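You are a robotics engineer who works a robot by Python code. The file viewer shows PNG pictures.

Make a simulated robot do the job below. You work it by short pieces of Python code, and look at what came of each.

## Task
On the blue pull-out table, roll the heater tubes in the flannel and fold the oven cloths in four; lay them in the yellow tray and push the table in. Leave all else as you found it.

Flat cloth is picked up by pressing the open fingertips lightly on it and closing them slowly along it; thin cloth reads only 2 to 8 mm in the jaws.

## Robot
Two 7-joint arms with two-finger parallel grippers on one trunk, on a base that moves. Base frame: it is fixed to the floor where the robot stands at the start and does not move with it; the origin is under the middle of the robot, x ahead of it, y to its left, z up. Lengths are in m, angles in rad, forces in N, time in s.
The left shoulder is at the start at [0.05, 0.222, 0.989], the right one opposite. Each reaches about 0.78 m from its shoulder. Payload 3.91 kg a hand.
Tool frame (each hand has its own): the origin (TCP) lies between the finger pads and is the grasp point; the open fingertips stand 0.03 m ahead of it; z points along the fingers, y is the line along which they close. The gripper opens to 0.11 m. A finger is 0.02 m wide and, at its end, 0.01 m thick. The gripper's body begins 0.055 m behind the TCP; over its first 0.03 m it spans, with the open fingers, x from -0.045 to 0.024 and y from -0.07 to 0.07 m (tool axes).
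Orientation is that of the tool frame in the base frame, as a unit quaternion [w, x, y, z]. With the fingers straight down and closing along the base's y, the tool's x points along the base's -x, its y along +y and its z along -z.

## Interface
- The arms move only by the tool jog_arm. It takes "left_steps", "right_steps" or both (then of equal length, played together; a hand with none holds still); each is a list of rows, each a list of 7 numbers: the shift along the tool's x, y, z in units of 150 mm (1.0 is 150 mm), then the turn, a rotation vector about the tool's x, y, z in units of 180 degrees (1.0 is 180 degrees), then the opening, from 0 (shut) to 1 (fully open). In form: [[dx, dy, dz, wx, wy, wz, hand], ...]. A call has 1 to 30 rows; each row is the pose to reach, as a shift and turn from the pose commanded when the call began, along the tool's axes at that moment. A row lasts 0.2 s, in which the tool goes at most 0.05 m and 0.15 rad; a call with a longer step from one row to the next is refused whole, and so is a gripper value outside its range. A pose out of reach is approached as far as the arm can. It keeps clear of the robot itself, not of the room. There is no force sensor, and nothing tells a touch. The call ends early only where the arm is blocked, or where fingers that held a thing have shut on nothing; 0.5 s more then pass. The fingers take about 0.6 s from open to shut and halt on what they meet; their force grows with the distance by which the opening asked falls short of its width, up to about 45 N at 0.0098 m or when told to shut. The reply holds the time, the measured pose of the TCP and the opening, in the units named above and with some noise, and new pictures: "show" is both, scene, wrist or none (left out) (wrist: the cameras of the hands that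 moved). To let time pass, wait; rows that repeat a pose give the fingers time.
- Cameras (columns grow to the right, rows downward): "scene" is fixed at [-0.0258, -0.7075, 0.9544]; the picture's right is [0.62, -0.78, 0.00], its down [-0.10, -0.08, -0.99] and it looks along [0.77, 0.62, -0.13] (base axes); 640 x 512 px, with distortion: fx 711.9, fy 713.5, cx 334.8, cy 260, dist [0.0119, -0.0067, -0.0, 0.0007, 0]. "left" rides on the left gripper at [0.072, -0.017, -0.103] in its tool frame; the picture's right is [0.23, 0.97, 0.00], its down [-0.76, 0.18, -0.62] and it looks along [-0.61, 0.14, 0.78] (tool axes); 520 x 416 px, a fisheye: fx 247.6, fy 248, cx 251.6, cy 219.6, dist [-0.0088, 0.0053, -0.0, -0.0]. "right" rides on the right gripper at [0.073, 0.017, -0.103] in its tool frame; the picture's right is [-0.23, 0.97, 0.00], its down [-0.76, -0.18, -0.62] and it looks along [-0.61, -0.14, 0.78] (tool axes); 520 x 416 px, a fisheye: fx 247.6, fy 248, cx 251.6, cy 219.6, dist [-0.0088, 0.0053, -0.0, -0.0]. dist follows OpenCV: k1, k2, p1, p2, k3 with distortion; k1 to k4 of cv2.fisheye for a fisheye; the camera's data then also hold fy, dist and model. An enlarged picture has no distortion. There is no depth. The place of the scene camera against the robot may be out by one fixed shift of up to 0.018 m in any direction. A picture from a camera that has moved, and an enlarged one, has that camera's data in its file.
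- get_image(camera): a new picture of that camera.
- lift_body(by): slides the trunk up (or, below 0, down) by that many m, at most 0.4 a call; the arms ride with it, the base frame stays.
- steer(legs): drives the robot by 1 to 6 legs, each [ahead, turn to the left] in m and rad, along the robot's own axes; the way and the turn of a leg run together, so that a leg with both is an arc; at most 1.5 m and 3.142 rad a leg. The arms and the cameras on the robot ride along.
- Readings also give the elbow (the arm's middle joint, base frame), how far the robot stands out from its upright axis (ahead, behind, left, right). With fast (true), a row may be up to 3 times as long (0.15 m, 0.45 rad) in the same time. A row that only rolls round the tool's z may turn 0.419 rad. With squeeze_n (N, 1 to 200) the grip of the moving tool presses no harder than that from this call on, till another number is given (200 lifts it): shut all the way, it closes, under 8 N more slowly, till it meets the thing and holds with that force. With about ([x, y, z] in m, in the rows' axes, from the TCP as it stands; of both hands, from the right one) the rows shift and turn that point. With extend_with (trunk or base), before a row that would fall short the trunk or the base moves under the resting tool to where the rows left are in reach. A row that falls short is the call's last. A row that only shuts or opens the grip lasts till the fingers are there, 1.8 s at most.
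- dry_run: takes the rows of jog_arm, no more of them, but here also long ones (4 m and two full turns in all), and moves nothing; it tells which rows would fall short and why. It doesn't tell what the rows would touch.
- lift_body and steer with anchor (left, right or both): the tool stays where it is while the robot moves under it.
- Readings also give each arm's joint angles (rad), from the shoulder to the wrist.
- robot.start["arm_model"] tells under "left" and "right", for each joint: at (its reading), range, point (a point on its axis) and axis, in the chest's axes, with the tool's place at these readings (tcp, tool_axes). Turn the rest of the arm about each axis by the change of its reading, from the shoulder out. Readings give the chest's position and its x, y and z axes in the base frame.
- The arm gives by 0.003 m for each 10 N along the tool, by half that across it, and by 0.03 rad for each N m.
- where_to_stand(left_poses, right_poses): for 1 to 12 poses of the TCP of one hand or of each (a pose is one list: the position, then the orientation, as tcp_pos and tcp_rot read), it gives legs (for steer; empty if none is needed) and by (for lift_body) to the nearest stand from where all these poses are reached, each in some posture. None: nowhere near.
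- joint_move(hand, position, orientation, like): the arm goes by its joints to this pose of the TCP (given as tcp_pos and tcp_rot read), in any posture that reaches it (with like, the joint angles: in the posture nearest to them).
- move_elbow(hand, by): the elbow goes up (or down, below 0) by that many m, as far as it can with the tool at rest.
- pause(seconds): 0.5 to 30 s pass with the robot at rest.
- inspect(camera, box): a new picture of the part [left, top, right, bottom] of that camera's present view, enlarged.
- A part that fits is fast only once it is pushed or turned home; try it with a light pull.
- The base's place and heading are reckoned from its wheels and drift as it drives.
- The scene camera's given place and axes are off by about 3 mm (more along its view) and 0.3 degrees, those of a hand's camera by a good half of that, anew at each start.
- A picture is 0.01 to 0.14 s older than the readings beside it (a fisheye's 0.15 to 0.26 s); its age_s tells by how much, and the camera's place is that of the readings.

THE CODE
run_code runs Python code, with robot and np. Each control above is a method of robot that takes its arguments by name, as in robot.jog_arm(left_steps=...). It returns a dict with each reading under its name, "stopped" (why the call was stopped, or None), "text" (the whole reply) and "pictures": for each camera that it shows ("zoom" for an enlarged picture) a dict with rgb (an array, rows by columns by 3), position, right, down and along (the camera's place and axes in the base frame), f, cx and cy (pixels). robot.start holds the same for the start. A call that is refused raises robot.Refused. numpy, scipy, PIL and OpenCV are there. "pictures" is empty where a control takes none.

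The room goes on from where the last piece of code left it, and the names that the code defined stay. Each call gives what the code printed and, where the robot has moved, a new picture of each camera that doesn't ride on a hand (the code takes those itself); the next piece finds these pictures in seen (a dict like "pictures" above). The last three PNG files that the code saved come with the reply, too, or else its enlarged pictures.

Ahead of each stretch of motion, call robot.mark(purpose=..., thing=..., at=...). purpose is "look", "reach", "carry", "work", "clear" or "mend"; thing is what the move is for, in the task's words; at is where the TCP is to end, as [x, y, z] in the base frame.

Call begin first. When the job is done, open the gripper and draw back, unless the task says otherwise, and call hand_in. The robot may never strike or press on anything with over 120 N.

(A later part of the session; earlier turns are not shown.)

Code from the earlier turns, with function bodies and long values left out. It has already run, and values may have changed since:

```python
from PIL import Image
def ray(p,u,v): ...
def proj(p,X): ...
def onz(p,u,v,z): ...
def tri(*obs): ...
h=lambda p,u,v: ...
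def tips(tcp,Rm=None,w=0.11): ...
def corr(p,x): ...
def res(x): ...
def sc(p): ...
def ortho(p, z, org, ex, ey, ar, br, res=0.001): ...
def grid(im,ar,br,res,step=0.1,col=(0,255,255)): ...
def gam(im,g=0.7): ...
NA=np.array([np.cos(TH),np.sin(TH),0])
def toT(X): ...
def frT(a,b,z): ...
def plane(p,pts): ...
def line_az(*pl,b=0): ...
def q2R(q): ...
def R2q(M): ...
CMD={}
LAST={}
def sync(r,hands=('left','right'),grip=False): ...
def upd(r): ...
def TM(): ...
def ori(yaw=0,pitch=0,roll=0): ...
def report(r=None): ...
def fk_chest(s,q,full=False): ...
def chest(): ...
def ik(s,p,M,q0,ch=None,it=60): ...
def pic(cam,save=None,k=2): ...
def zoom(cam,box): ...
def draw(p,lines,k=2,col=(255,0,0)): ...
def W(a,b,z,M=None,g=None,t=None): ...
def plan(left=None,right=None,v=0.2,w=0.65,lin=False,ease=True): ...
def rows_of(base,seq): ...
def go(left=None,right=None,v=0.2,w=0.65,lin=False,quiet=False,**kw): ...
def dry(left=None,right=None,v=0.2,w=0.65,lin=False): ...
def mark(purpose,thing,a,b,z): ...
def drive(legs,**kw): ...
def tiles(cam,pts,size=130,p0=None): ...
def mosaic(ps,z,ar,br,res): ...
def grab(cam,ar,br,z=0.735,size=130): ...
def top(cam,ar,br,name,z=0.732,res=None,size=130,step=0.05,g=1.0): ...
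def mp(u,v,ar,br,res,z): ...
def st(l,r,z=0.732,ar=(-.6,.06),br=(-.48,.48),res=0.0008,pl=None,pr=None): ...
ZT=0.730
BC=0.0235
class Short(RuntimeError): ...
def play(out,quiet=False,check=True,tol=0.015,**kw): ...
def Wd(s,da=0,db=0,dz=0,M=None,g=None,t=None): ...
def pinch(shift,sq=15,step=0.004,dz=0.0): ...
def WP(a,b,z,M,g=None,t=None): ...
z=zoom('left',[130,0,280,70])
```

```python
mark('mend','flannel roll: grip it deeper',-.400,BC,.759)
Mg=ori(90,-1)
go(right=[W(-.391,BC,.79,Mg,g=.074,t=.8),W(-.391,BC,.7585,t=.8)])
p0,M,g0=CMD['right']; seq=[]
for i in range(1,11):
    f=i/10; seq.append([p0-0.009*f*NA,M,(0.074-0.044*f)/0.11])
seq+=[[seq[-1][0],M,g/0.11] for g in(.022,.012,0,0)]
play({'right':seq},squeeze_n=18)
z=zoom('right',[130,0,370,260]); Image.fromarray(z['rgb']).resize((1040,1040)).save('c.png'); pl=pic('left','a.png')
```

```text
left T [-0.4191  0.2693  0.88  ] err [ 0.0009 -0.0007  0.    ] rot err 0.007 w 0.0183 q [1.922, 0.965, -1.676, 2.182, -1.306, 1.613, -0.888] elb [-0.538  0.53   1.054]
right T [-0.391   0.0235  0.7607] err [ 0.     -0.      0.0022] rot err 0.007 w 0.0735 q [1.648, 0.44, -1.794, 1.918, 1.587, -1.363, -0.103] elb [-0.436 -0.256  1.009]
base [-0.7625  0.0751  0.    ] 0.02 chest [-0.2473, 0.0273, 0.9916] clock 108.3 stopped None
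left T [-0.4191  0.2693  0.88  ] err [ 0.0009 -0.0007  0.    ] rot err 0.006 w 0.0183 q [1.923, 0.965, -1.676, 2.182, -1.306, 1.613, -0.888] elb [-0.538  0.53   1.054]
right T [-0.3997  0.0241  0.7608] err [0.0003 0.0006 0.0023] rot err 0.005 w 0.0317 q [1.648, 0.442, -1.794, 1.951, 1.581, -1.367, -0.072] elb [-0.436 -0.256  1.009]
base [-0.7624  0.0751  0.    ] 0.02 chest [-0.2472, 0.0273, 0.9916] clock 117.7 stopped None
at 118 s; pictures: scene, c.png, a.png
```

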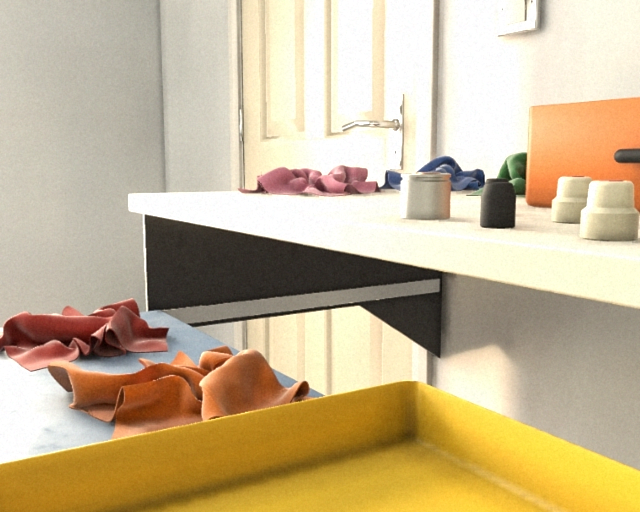

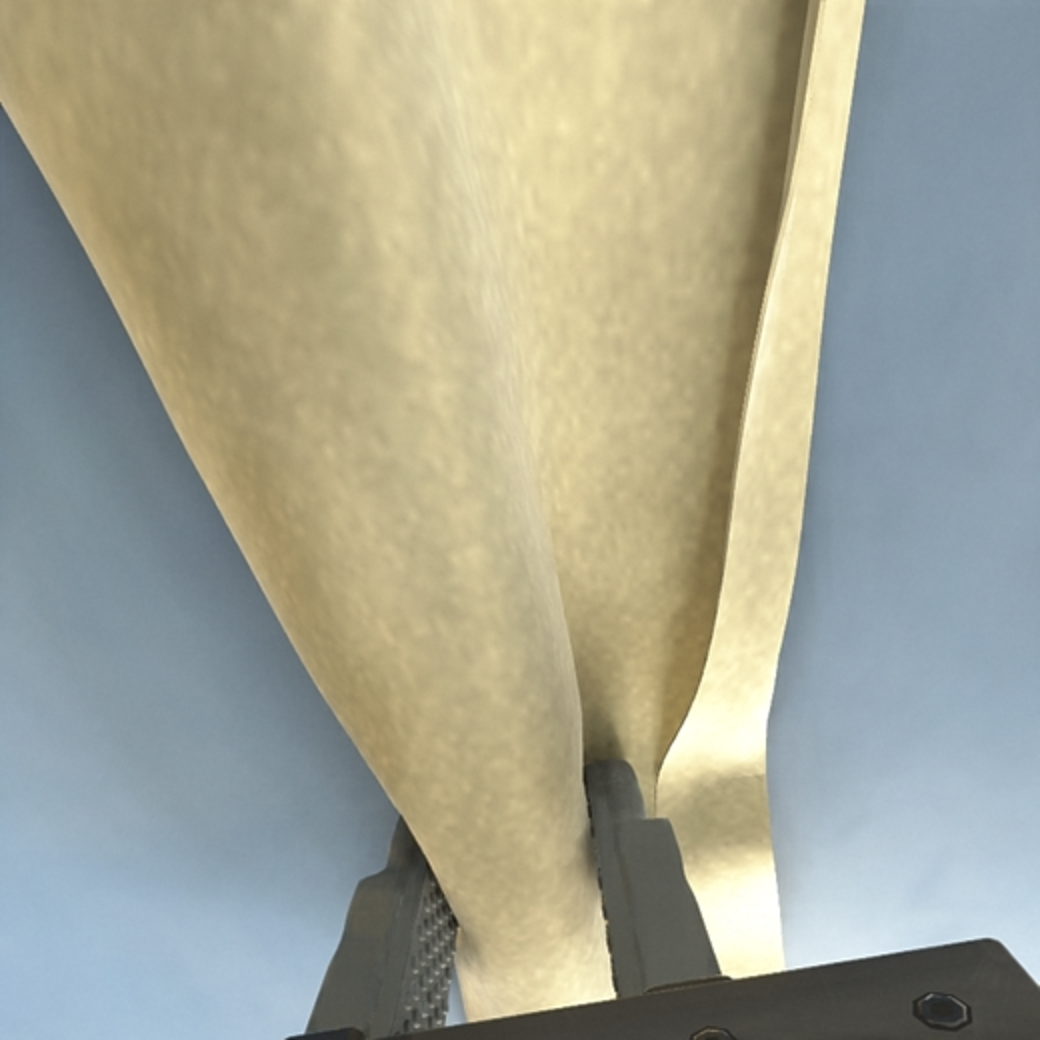

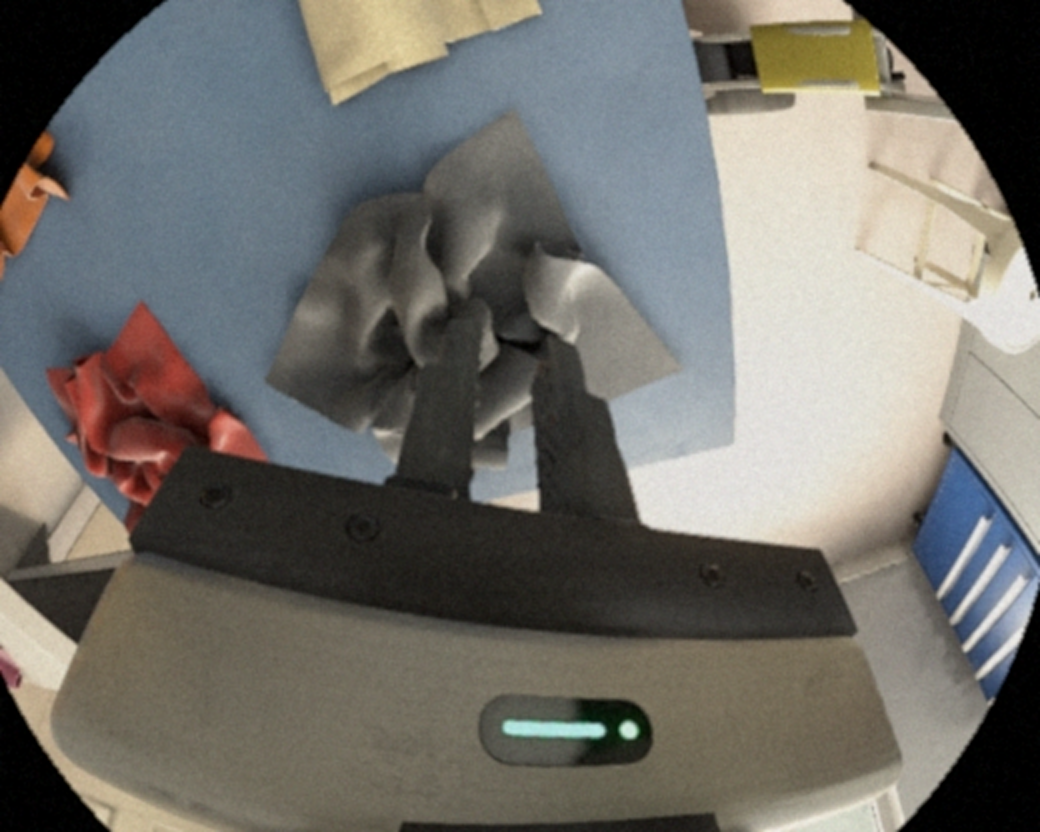

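```python
mark('carry','flannel roll to the yellow tray',-.135,-.186,.767)
go(right=[W(-.400,BC,.778,t=.8)])
assert LAST['right_gripper_width']>.028
go(right=[W(-.398,BC,.845,t=1.0)])
z=zoom('right',[130,0,370,260]); Image.fromarray(z['rgb']).resize((1040,1040)).save('c.png'); pl=pic('left','a.png'); pr=pic('right','b.png')
```

```text
left T [-0.4188  0.2692  0.88  ] err [ 0.0012 -0.0008  0.    ] rot err 0.007 w 0.0183 q [1.923, 0.965, -1.676, 2.182, -1.306, 1.613, -0.888] elb [-0.538  0.53   1.054]
right T [-0.4006  0.0234  0.7774] err [-0.0006 -0.0001 -0.0006] rot err 0.003 w 0.0317 q [1.691, 0.445, -1.784, 1.96, 1.627, -1.384, -0.073] elb [-0.436 -0.258  1.021]
base [-0.7624  0.0751  0.    ] 0.02 chest [-0.247, 0.0272, 0.9915] clock 119.0 stopped None
STOPPED stopped in row 4 (right hand): the held thing left the tool; the commanded pose is now the measured one ['stopped in row 4 (right hand): the held thing left the tool; the commanded pose is now the measured one'] {'right': np.float64(0.019407680253994235)}
left T [-0.4189  0.2692  0.8799] err [ 0.0011 -0.0008 -0.0001] rot err 0.007 w 0.0183 q [1.923, 0.965, -1.676, 2.182, -1.306, 1.613, -0.888] elb [-0.538  0.53   1.054]
right T [-0.3985  0.0234  0.8256] err [-0.0005 -0.0001 -0.0194] rot err 0.004 w 0.0161 q [1.766, 0.457, -1.7, 1.955, 1.731, -1.466, -0.093] elb [-0.442 -0.261  1.042]
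base [-0.7624  0.0751  0.    ] 0.02 chest [-0.2471, 0.0272, 0.9915] clock 120.1 stopped stopped in row 4 (right hand): the held thing left the tool; the commanded pose is now the measured one
Traceback (most recent call last):
  File "code37", line 5, in <module>
    go(right=[W(-.398,BC,.845,t=1.0)])
    ~~^^^^^^^^^^^^^^^^^^^^^^^^^^^^^^^^
  File "code9", line 57, in go
    return play(plan(left,right,v,w,lin),quiet=quiet,**kw)
  File "code21", line 17, in play
    print('STOPPED',r['stopped'],extra,errs); report(); sync(r,list(out)); raise Short('stopped')
                                                                           ^^^^^^^^^^^^^^^^^^^^^^
Short: stopped
at 120 s; pictures: scene
```

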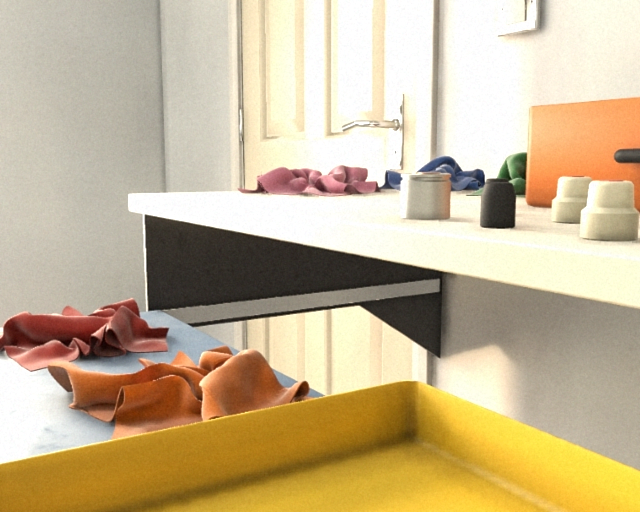

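```python
pl=pic('left','a.png'); pr=pic('right','b.png')
z=zoom('right',[130,0,370,260]); Image.fromarray(z['rgb']).resize((1040,1040)).save('c.png')
```

```text
at 121 s; pictures: a.png, b.png, c.png
```

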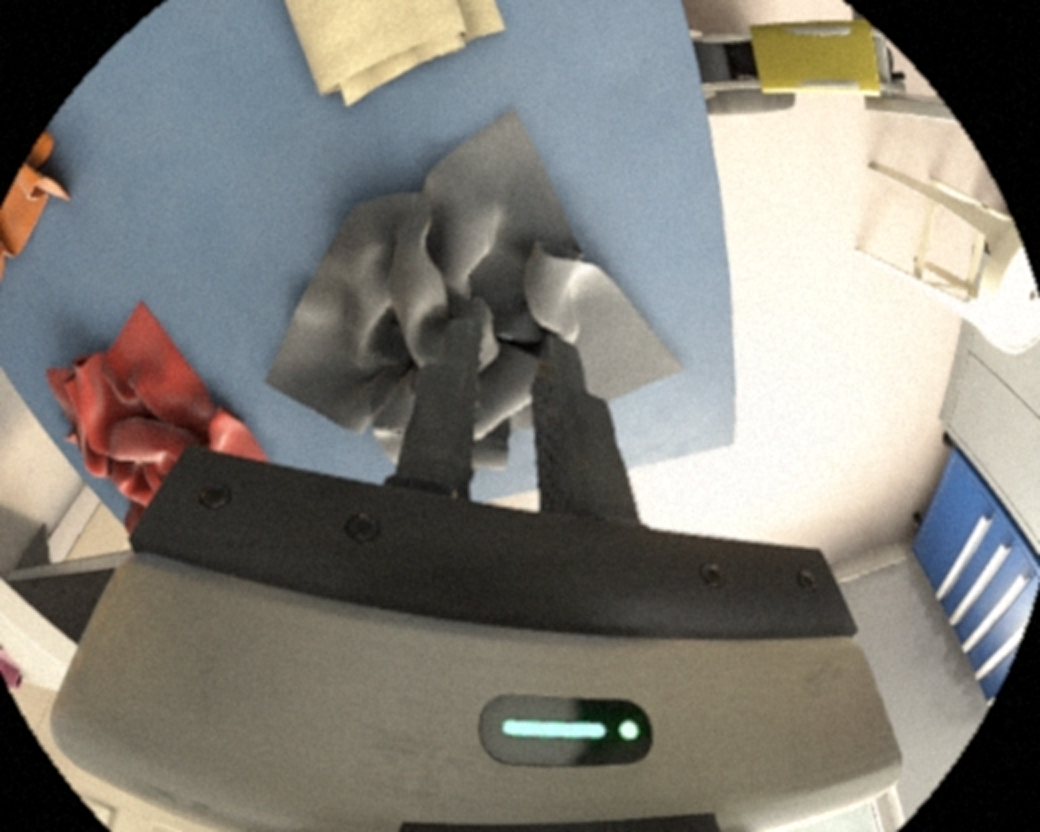

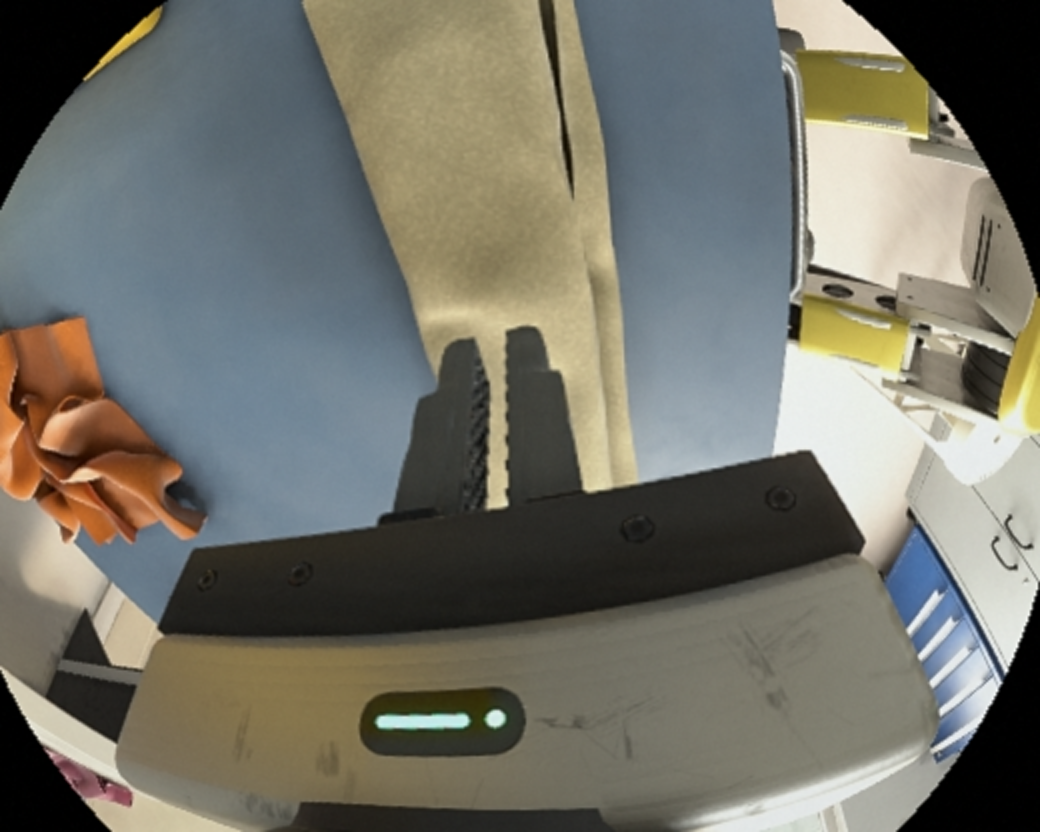

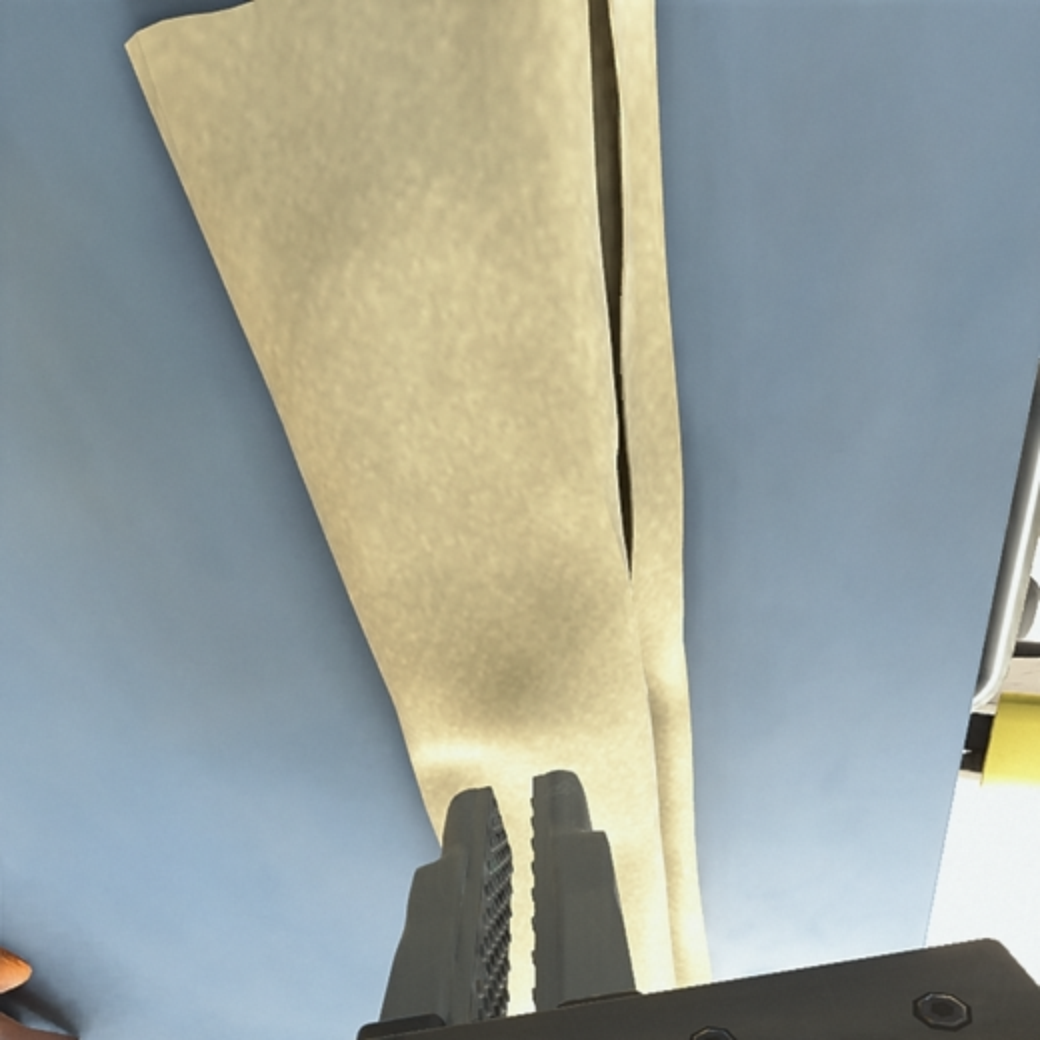

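```python
A1=top('left',(-.50,-.32),(.04,.22),'a.png',z=ZT+.002,size=120,step=.025,res=.0002);B1=top('right',(-.50,-.32),(-.16,.16),'b.png',z=ZT+.002,size=200,step=.025,res=.0003)
z=zoom('left',[130,0,270,70]); Image.fromarray(z['rgb']).resize((1040,1040)).save('c.png')
print(toT(A1[0]['position']),toT(B1[0]['position']))
```

```text
a.png res 0.0002 a=-0.3200-v*res b=0.2200-u*res
b.png res 0.0003 a=-0.3200-v*res b=0.1600-u*res
[-0.4408  0.1966  0.983 ] [-0.4144 -0.0491  0.9296]
at 121 s; pictures: a.png, b.png, c.png
```

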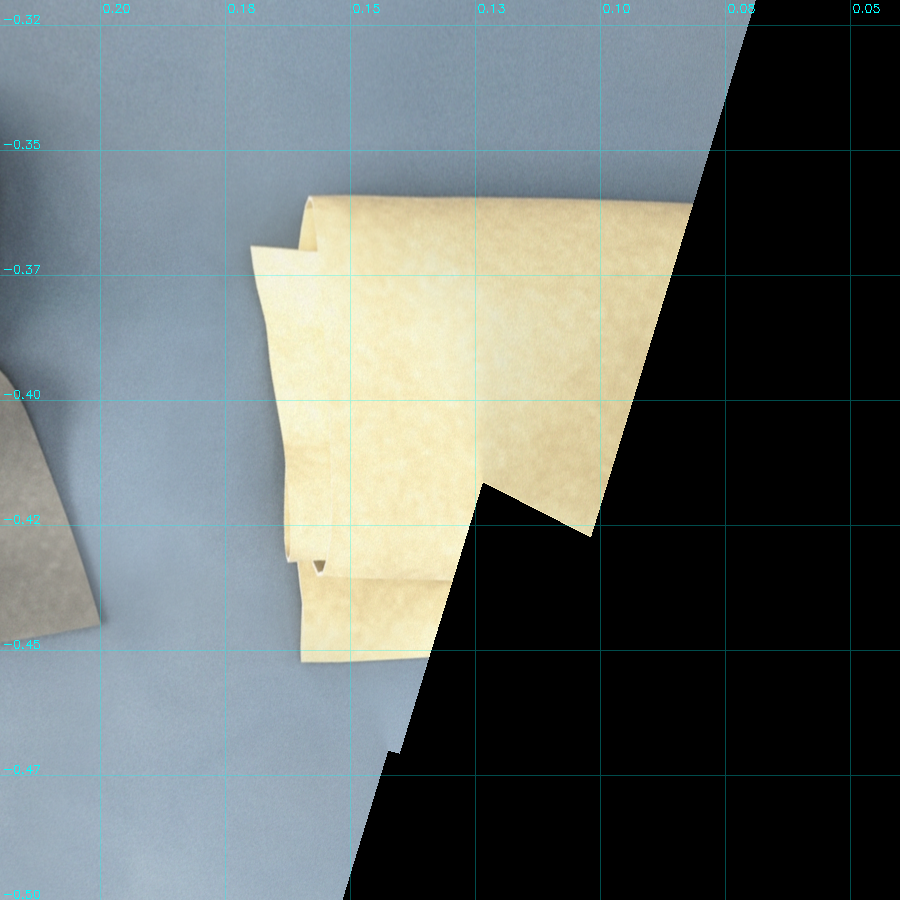

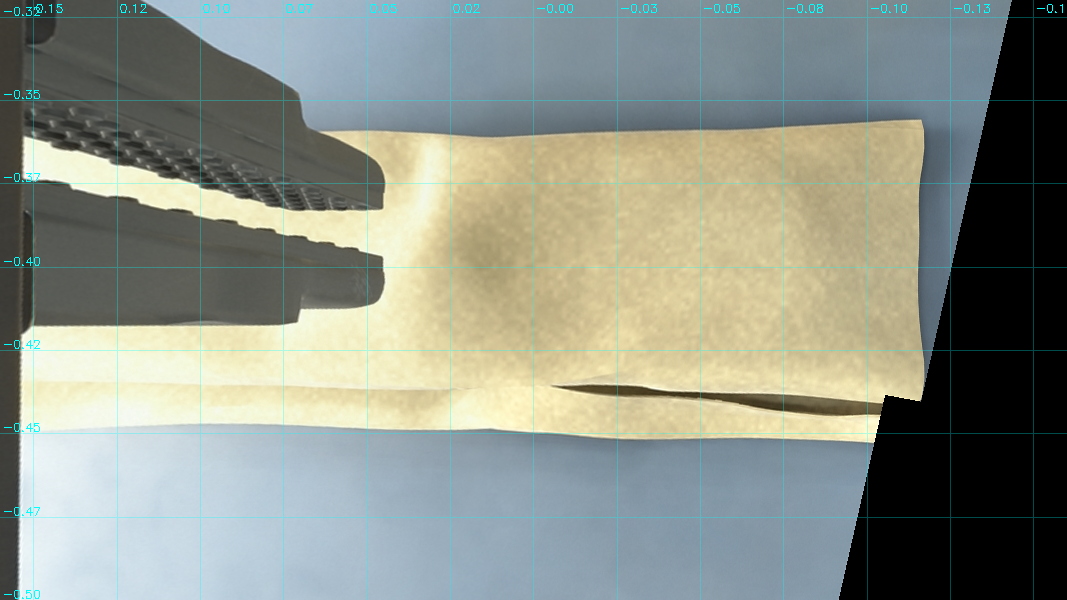

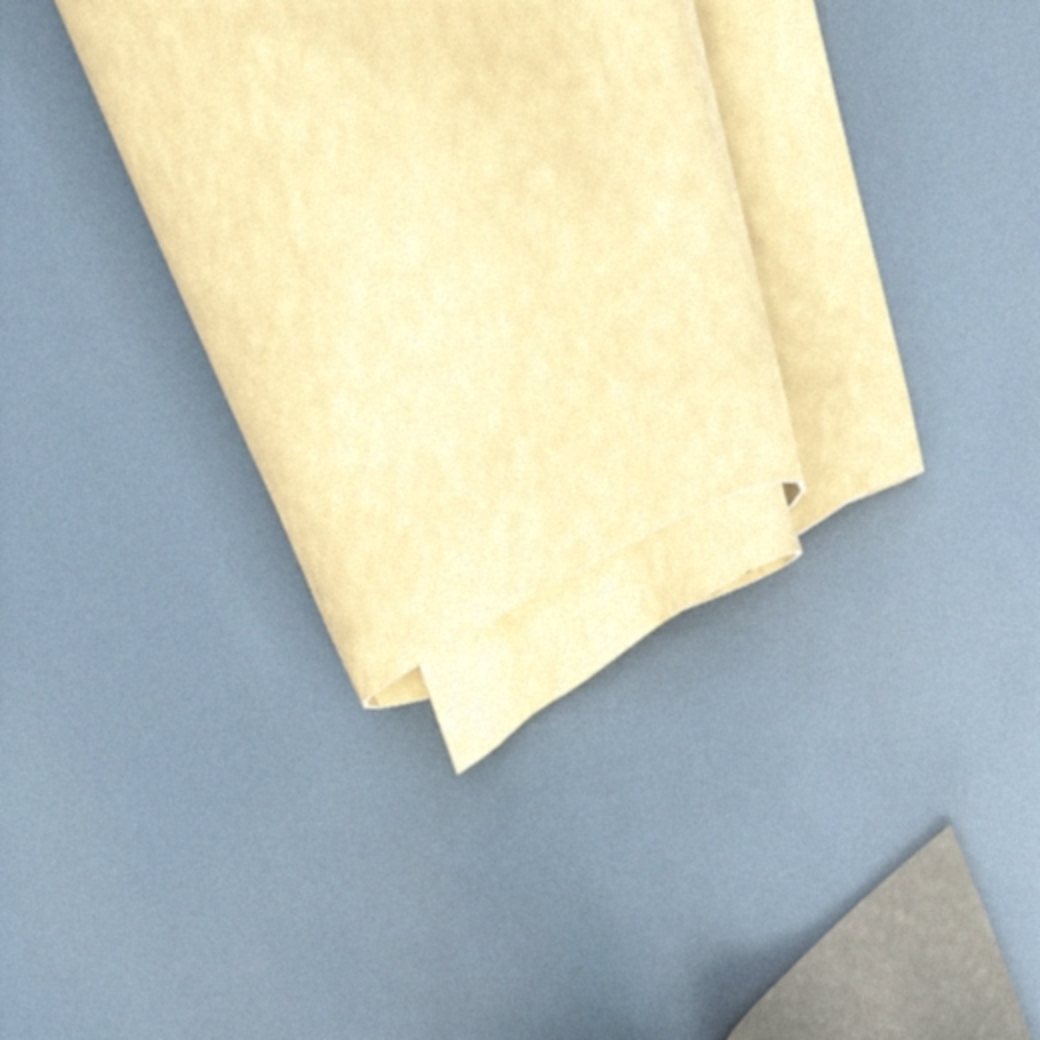

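```python
mark('mend','flannel: pinch the tail to tighten the roll',-.450,-.07,.759)
go(left=[W(-.45,.17,.82,ori(20),.03),W(-.4495,.128,.785,ori(0))],right=[W(-.44,-.04,.82,ori(30),.03),W(-.4505,-.075,.785,ori(0))])
A1=top('left',(-.50,-.34),(.0,.22),'a.png',z=ZT+.002,size=200,step=.025,res=.0002);B1=top('right',(-.50,-.34),(-.17,.05),'b.png',z=ZT+.002,size=200,step=.025,res=.0002)
pl=pic('left','c.png')
```

```text
left T [-0.4489  0.1284  0.7839] err [ 0.0006  0.0004 -0.0011] rot err 0.008 w 0.0301 q [1.682, 0.463, -1.742, 2.145, -1.55, 1.419, -1.48] elb [-0.441  0.413  1.018]
right T [-0.4513 -0.075   0.7848] err [-0.0008 -0.     -0.0002] rot err 0.005 w 0.0304 q [1.782, 0.833, -1.864, 2.314, 1.587, -1.374, 1.463] elb [-0.502 -0.355  1.03 ]
base [-0.7625  0.0751  0.    ] 0.02 chest [-0.247, 0.0273, 0.9911] clock 124.0 stopped None
a.png res 0.0002 a=-0.3400-v*res b=0.2200-u*res
b.png res 0.0002 a=-0.3400-v*res b=0.0500-u*res
at 124 s; pictures: scene, a.png, b.png, c.png
```

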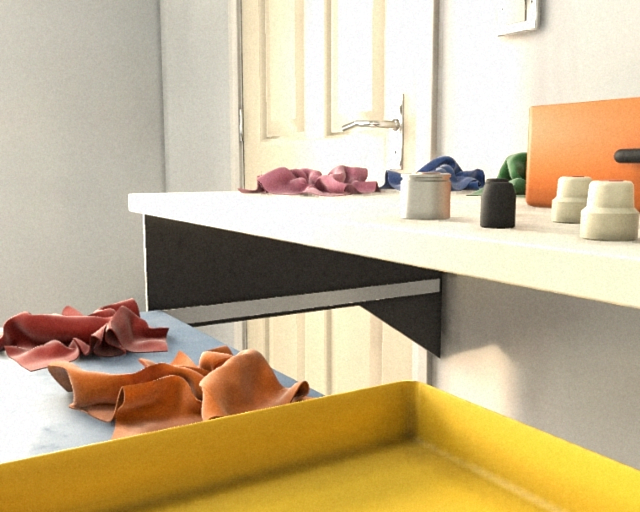

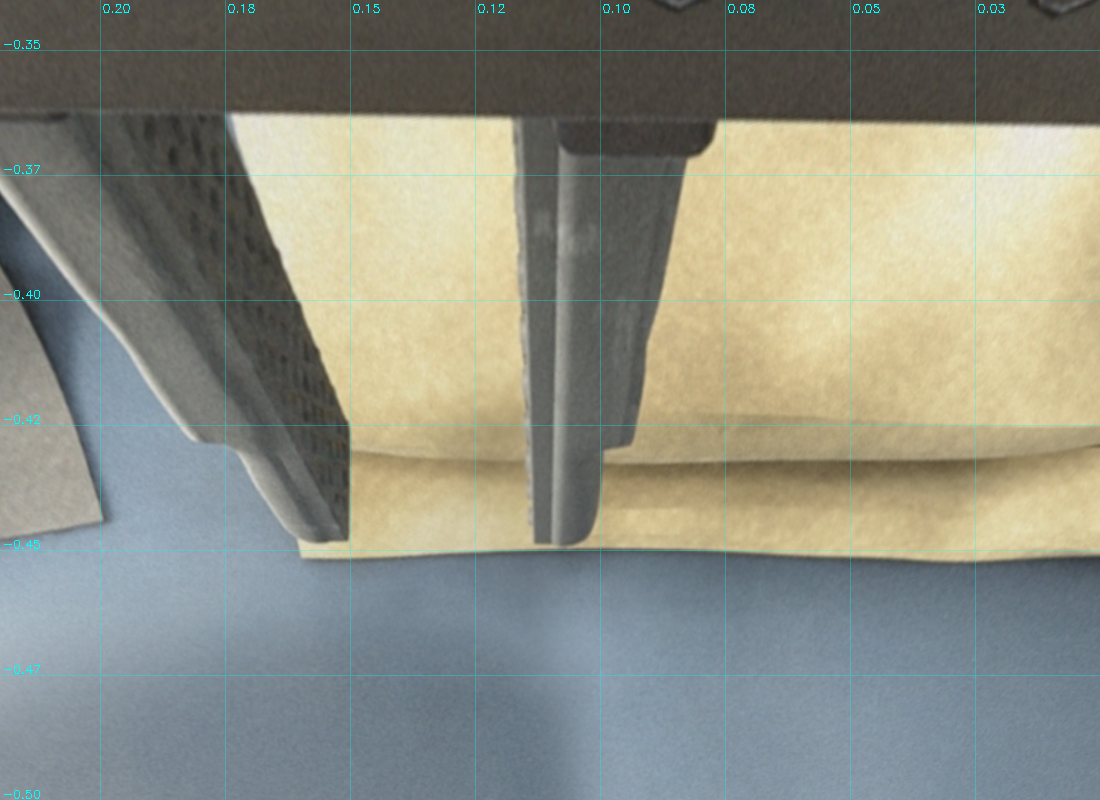

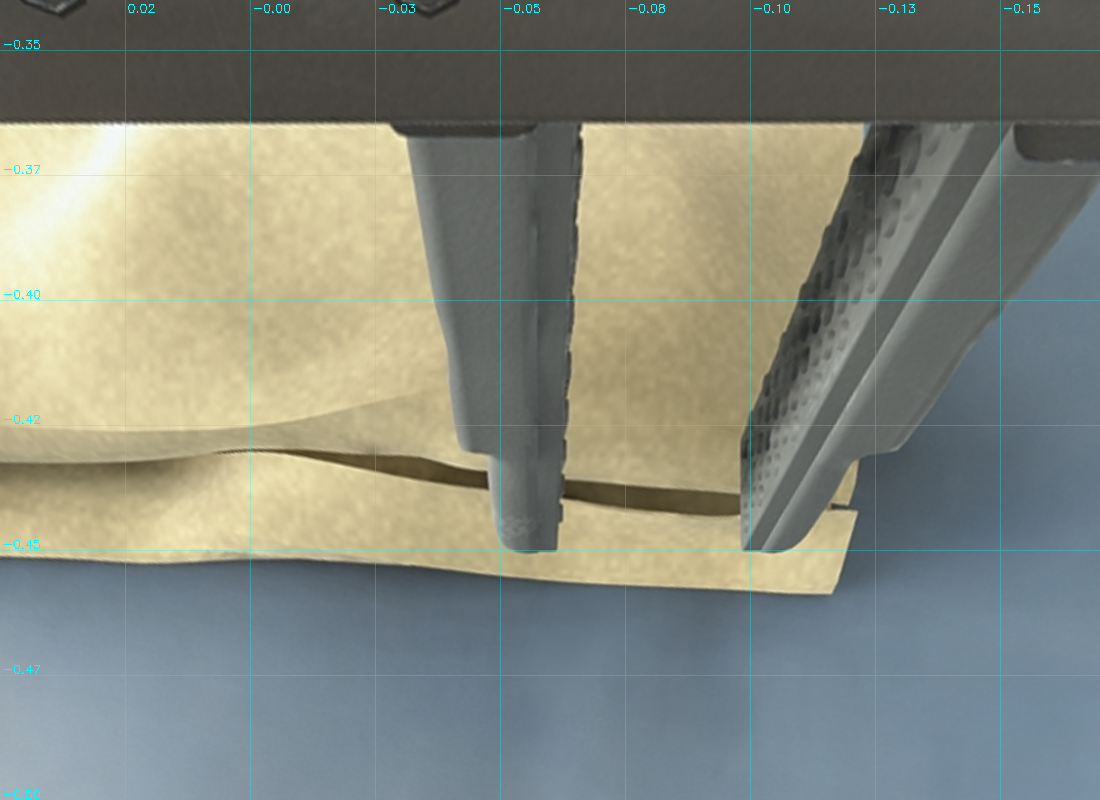

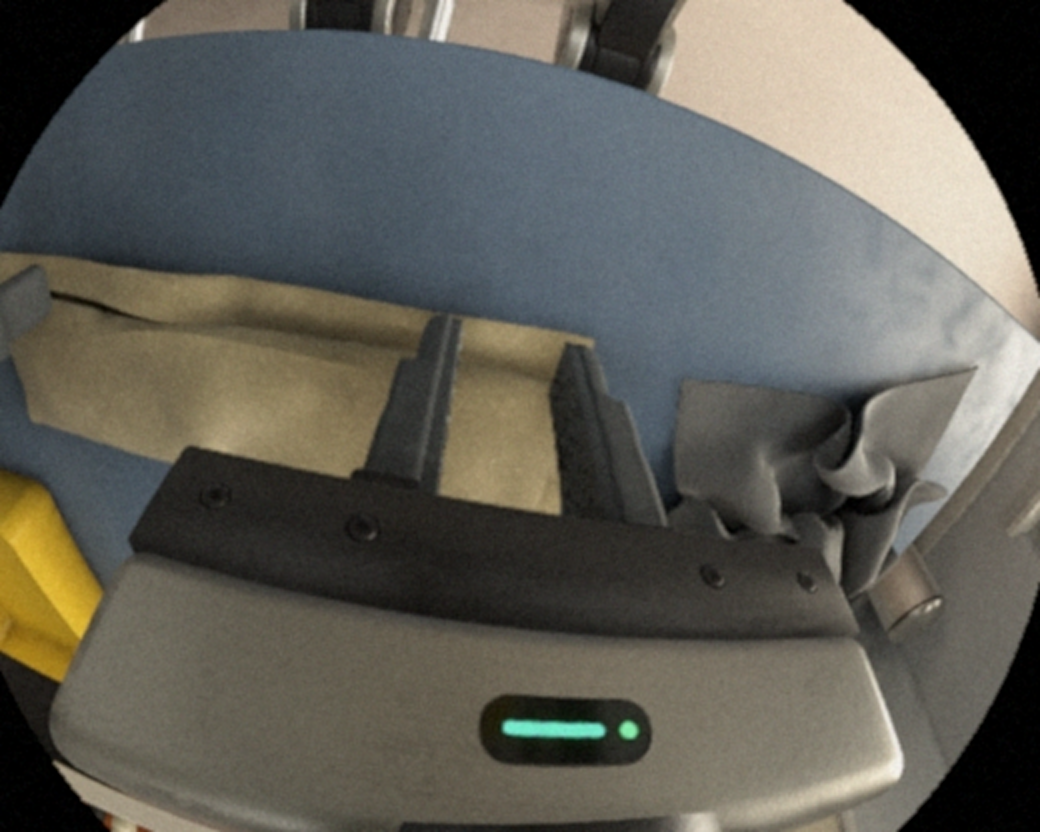

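```python
go(left=[W(-.4495,.128,.7592,t=.6)],right=[W(-.4535,-.075,.7592,t=.6)])
pinch({'left':(0,-.011),'right':(0,.011)})
assert min(LAST['left_gripper_width'],LAST['right_gripper_width'])>0.001
mark('mend','flannel: draw the wrap snug',-.39,-.064,.895)
M0=ori(0)
arc=[(-.458,.755),(-.452,.795),(-.425,.838),(-.39,.863)]
go(left=[WP(a,.117,z,M0,t=.4) for a,z in arc],right=[WP(a-.002,-.064,z,M0,t=.4) for a,z in arc])
pl=pic('left','a.png'); pr=pic('right','b.png')
```

```text
left T [-0.4488  0.1282  0.7615] err [0.0007 0.0002 0.0023] rot err 0.006 w 0.0301 q [1.637, 0.456, -1.784, 2.136, -1.62, 1.389, -1.468] elb [-0.439  0.41   1.006]
right T [-0.453  -0.0755  0.7615] err [ 0.0005 -0.0005  0.0023] rot err 0.005 w 0.0304 q [1.724, 0.826, -1.901, 2.314, 1.497, -1.34, 1.482] elb [-0.498 -0.353  1.018]
base [-0.7624  0.0751  0.    ] 0.02 chest [-0.2475, 0.0275, 0.9915] clock 125.1 stopped None
left T [-0.4485  0.1173  0.7615] err [0.001  0.0003 0.0023] rot err 0.011 w 0.0022 q [1.634, 0.414, -1.777, 2.112, -1.616, 1.396, -1.45] elb [-0.434  0.399  1.005]
right T [-0.4527 -0.0638  0.7616] err [0.0008 0.0002 0.0024] rot err 0.006 w 0.002 q [1.719, 0.775, -1.888, 2.3, 1.503, -1.346, 1.517] elb [-0.488 -0.342  1.018]
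base [-0.7624  0.0751  0.    ] 0.02 chest [-0.2475, 0.0274, 0.9912] clock 127.0 stopped None
left T [-0.3896  0.1161  0.8925] err [ 0.0004 -0.0009 -0.0005] rot err 0.01 w 0.0022 q [1.836, 0.41, -1.566, 1.857, -1.304, 1.618, -1.696] elb [-0.443  0.398  1.066]
right T [-0.3919 -0.0638  0.8936] err [0.0001 0.0002 0.0006] rot err 0.005 w 0.0024 q [1.957, 0.738, -1.698, 2.023, 1.888, -1.571, 1.264] elb [-0.495 -0.333  1.078]
base [-0.7625  0.0751  0.    ] 0.02 chest [-0.2472, 0.0272, 0.9922] clock 129.1 stopped None
at 129 s; pictures: scene, a.png, b.png
```

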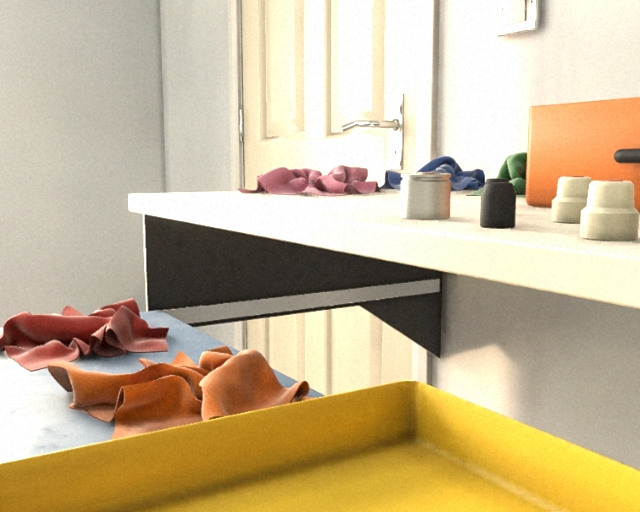

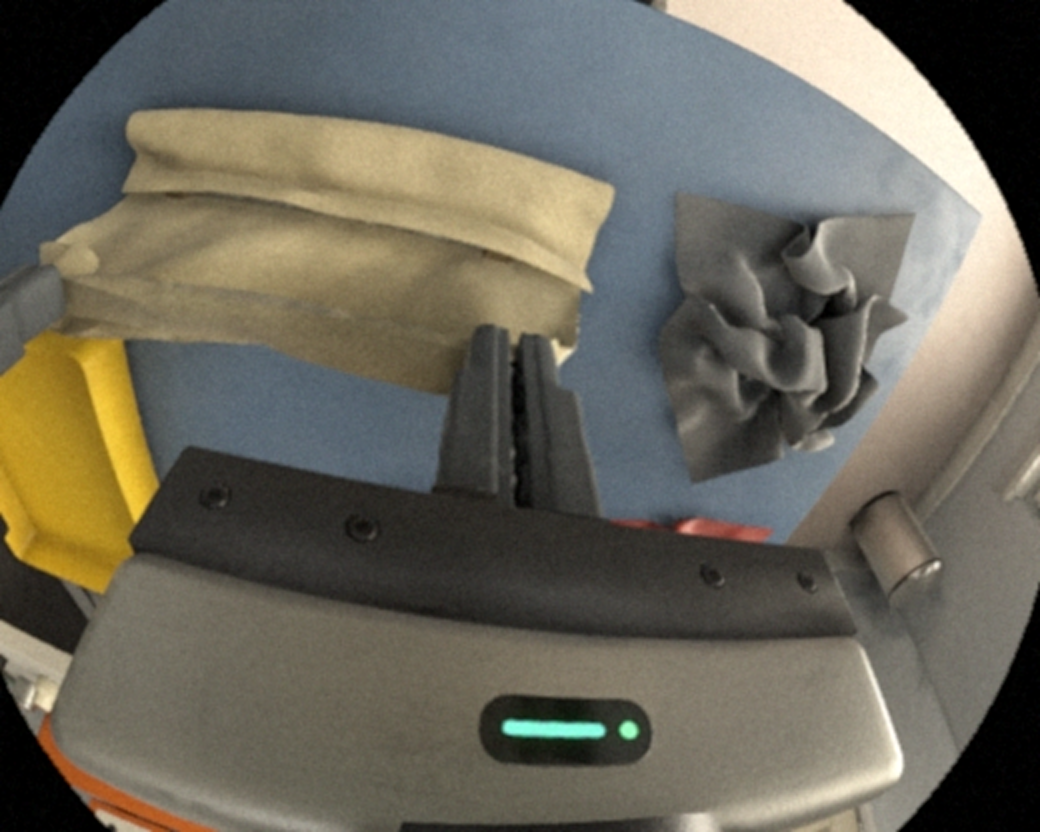

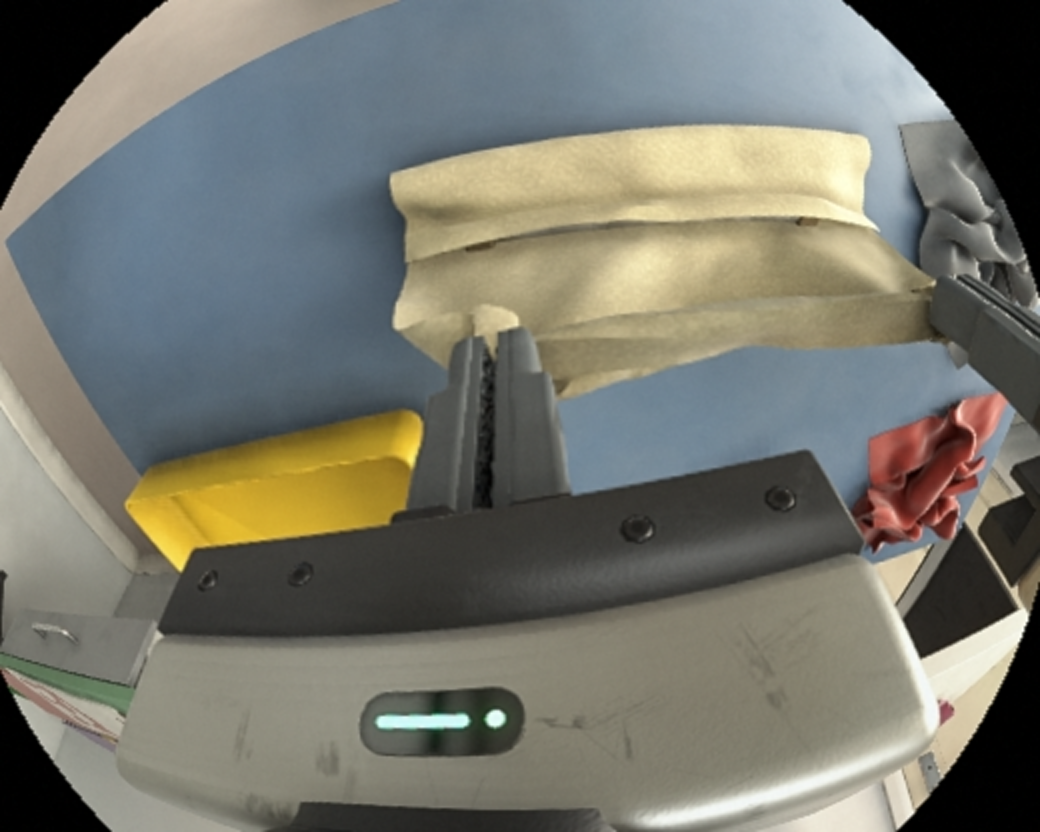

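```python
ar,br=(-.48,-.30),(-.14,.20)
A1=top('left',ar,br,'a.png',z=ZT+.016,size=140,step=.025,res=.0003);B1=top('right',ar,br,'b.png',z=ZT+.016,size=140,step=.025,res=.0003)
```

```text
a.png res 0.0003 a=-0.3000-v*res b=0.2000-u*res
b.png res 0.0003 a=-0.3000-v*res b=0.2000-u*res
at 129 s; pictures: a.png, b.png
```

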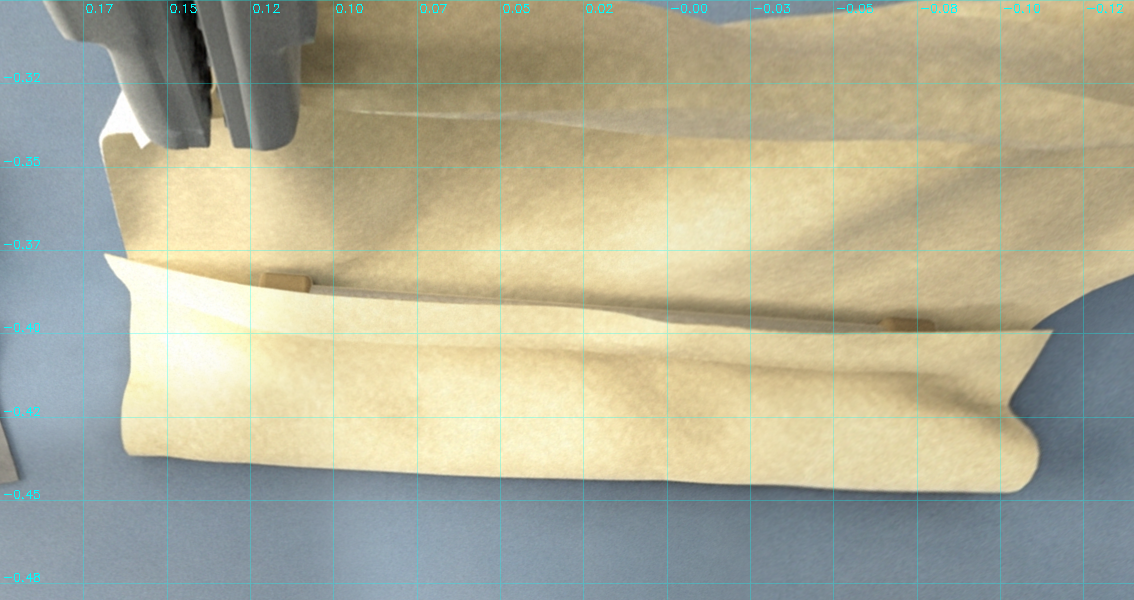

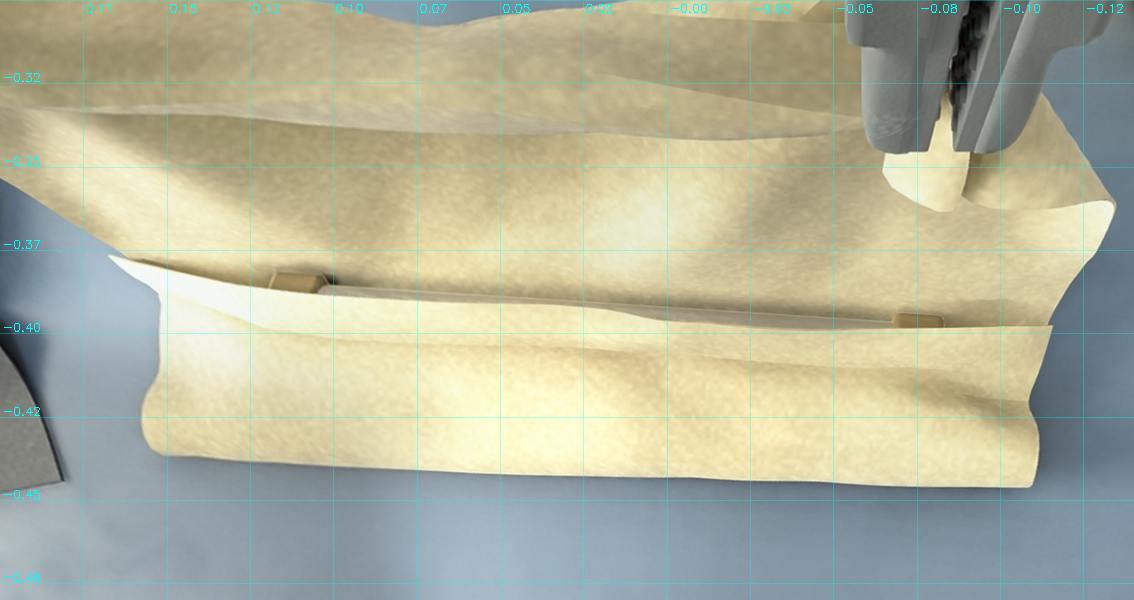

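```python
arcL=[(-.43,.857),(-.470,.830),(-.495,.790),(-.501,.757),(-.497,.735)]
go(left=[WP(a,.117,z,M0,t=.4) for a,z in arcL],right=[WP(a-.006,-.064,z,M0,t=.4) for a,z in arcL],quiet=True)
mark('clear','tail of the flannel',-.50,-.075,.80)
go(left=[Wd('left',0,.011,0,g=.024,t=.6),Wd('left',0,.013,.04,t=.4)],right=[Wd('right',0,-.011,0,g=.024,t=.6),Wd('right',0.002,-.013,.04,t=.4)],quiet=True)
mark('reach','flannel roll',-.415,.022,.80)
go(left=[W(-.44,.22,.85,ori(0)),W(-.42,.25,.86,ori(0))],right=[W(-.46,-.03,.81,ori(45),.05),W(-.415,.020,.81,ori(86.6),.08)])
ar,br=(-.54,-.34),(-.14,.20)
A1=top('left',ar,br,'a.png',z=ZT+.008,size=140,step=.025,res=.0003);B1=top('right',ar,br,'b.png',z=ZT+.008,size=180,step=.025,res=.0003); pl=pic('left','c.png')
```

```text
left T [-0.419   0.2497  0.8597] err [ 0.001  -0.0003 -0.0003] rot err 0.007 w 0.0242 q [1.841, 0.902, -1.658, 2.189, -1.363, 1.583, -1.868] elb [-0.521  0.518  1.044]
right T [-0.4153  0.0199  0.8101] err [-0.0003 -0.0001  0.0001] rot err 0.007 w 0.0803 q [1.763, 0.469, -1.742, 2.035, 1.689, -1.421, 0.026] elb [-0.443 -0.264  1.041]
base [-0.7625  0.0751  0.    ] 0.02 chest [-0.2471, 0.0272, 0.9919] clock 136.2 stopped None
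a.png res 0.0003 a=-0.3400-v*res b=0.2000-u*res
b.png res 0.0003 a=-0.3400-v*res b=0.2000-u*res
at 136 s; pictures: scene, a.png, b.png, c.png
```

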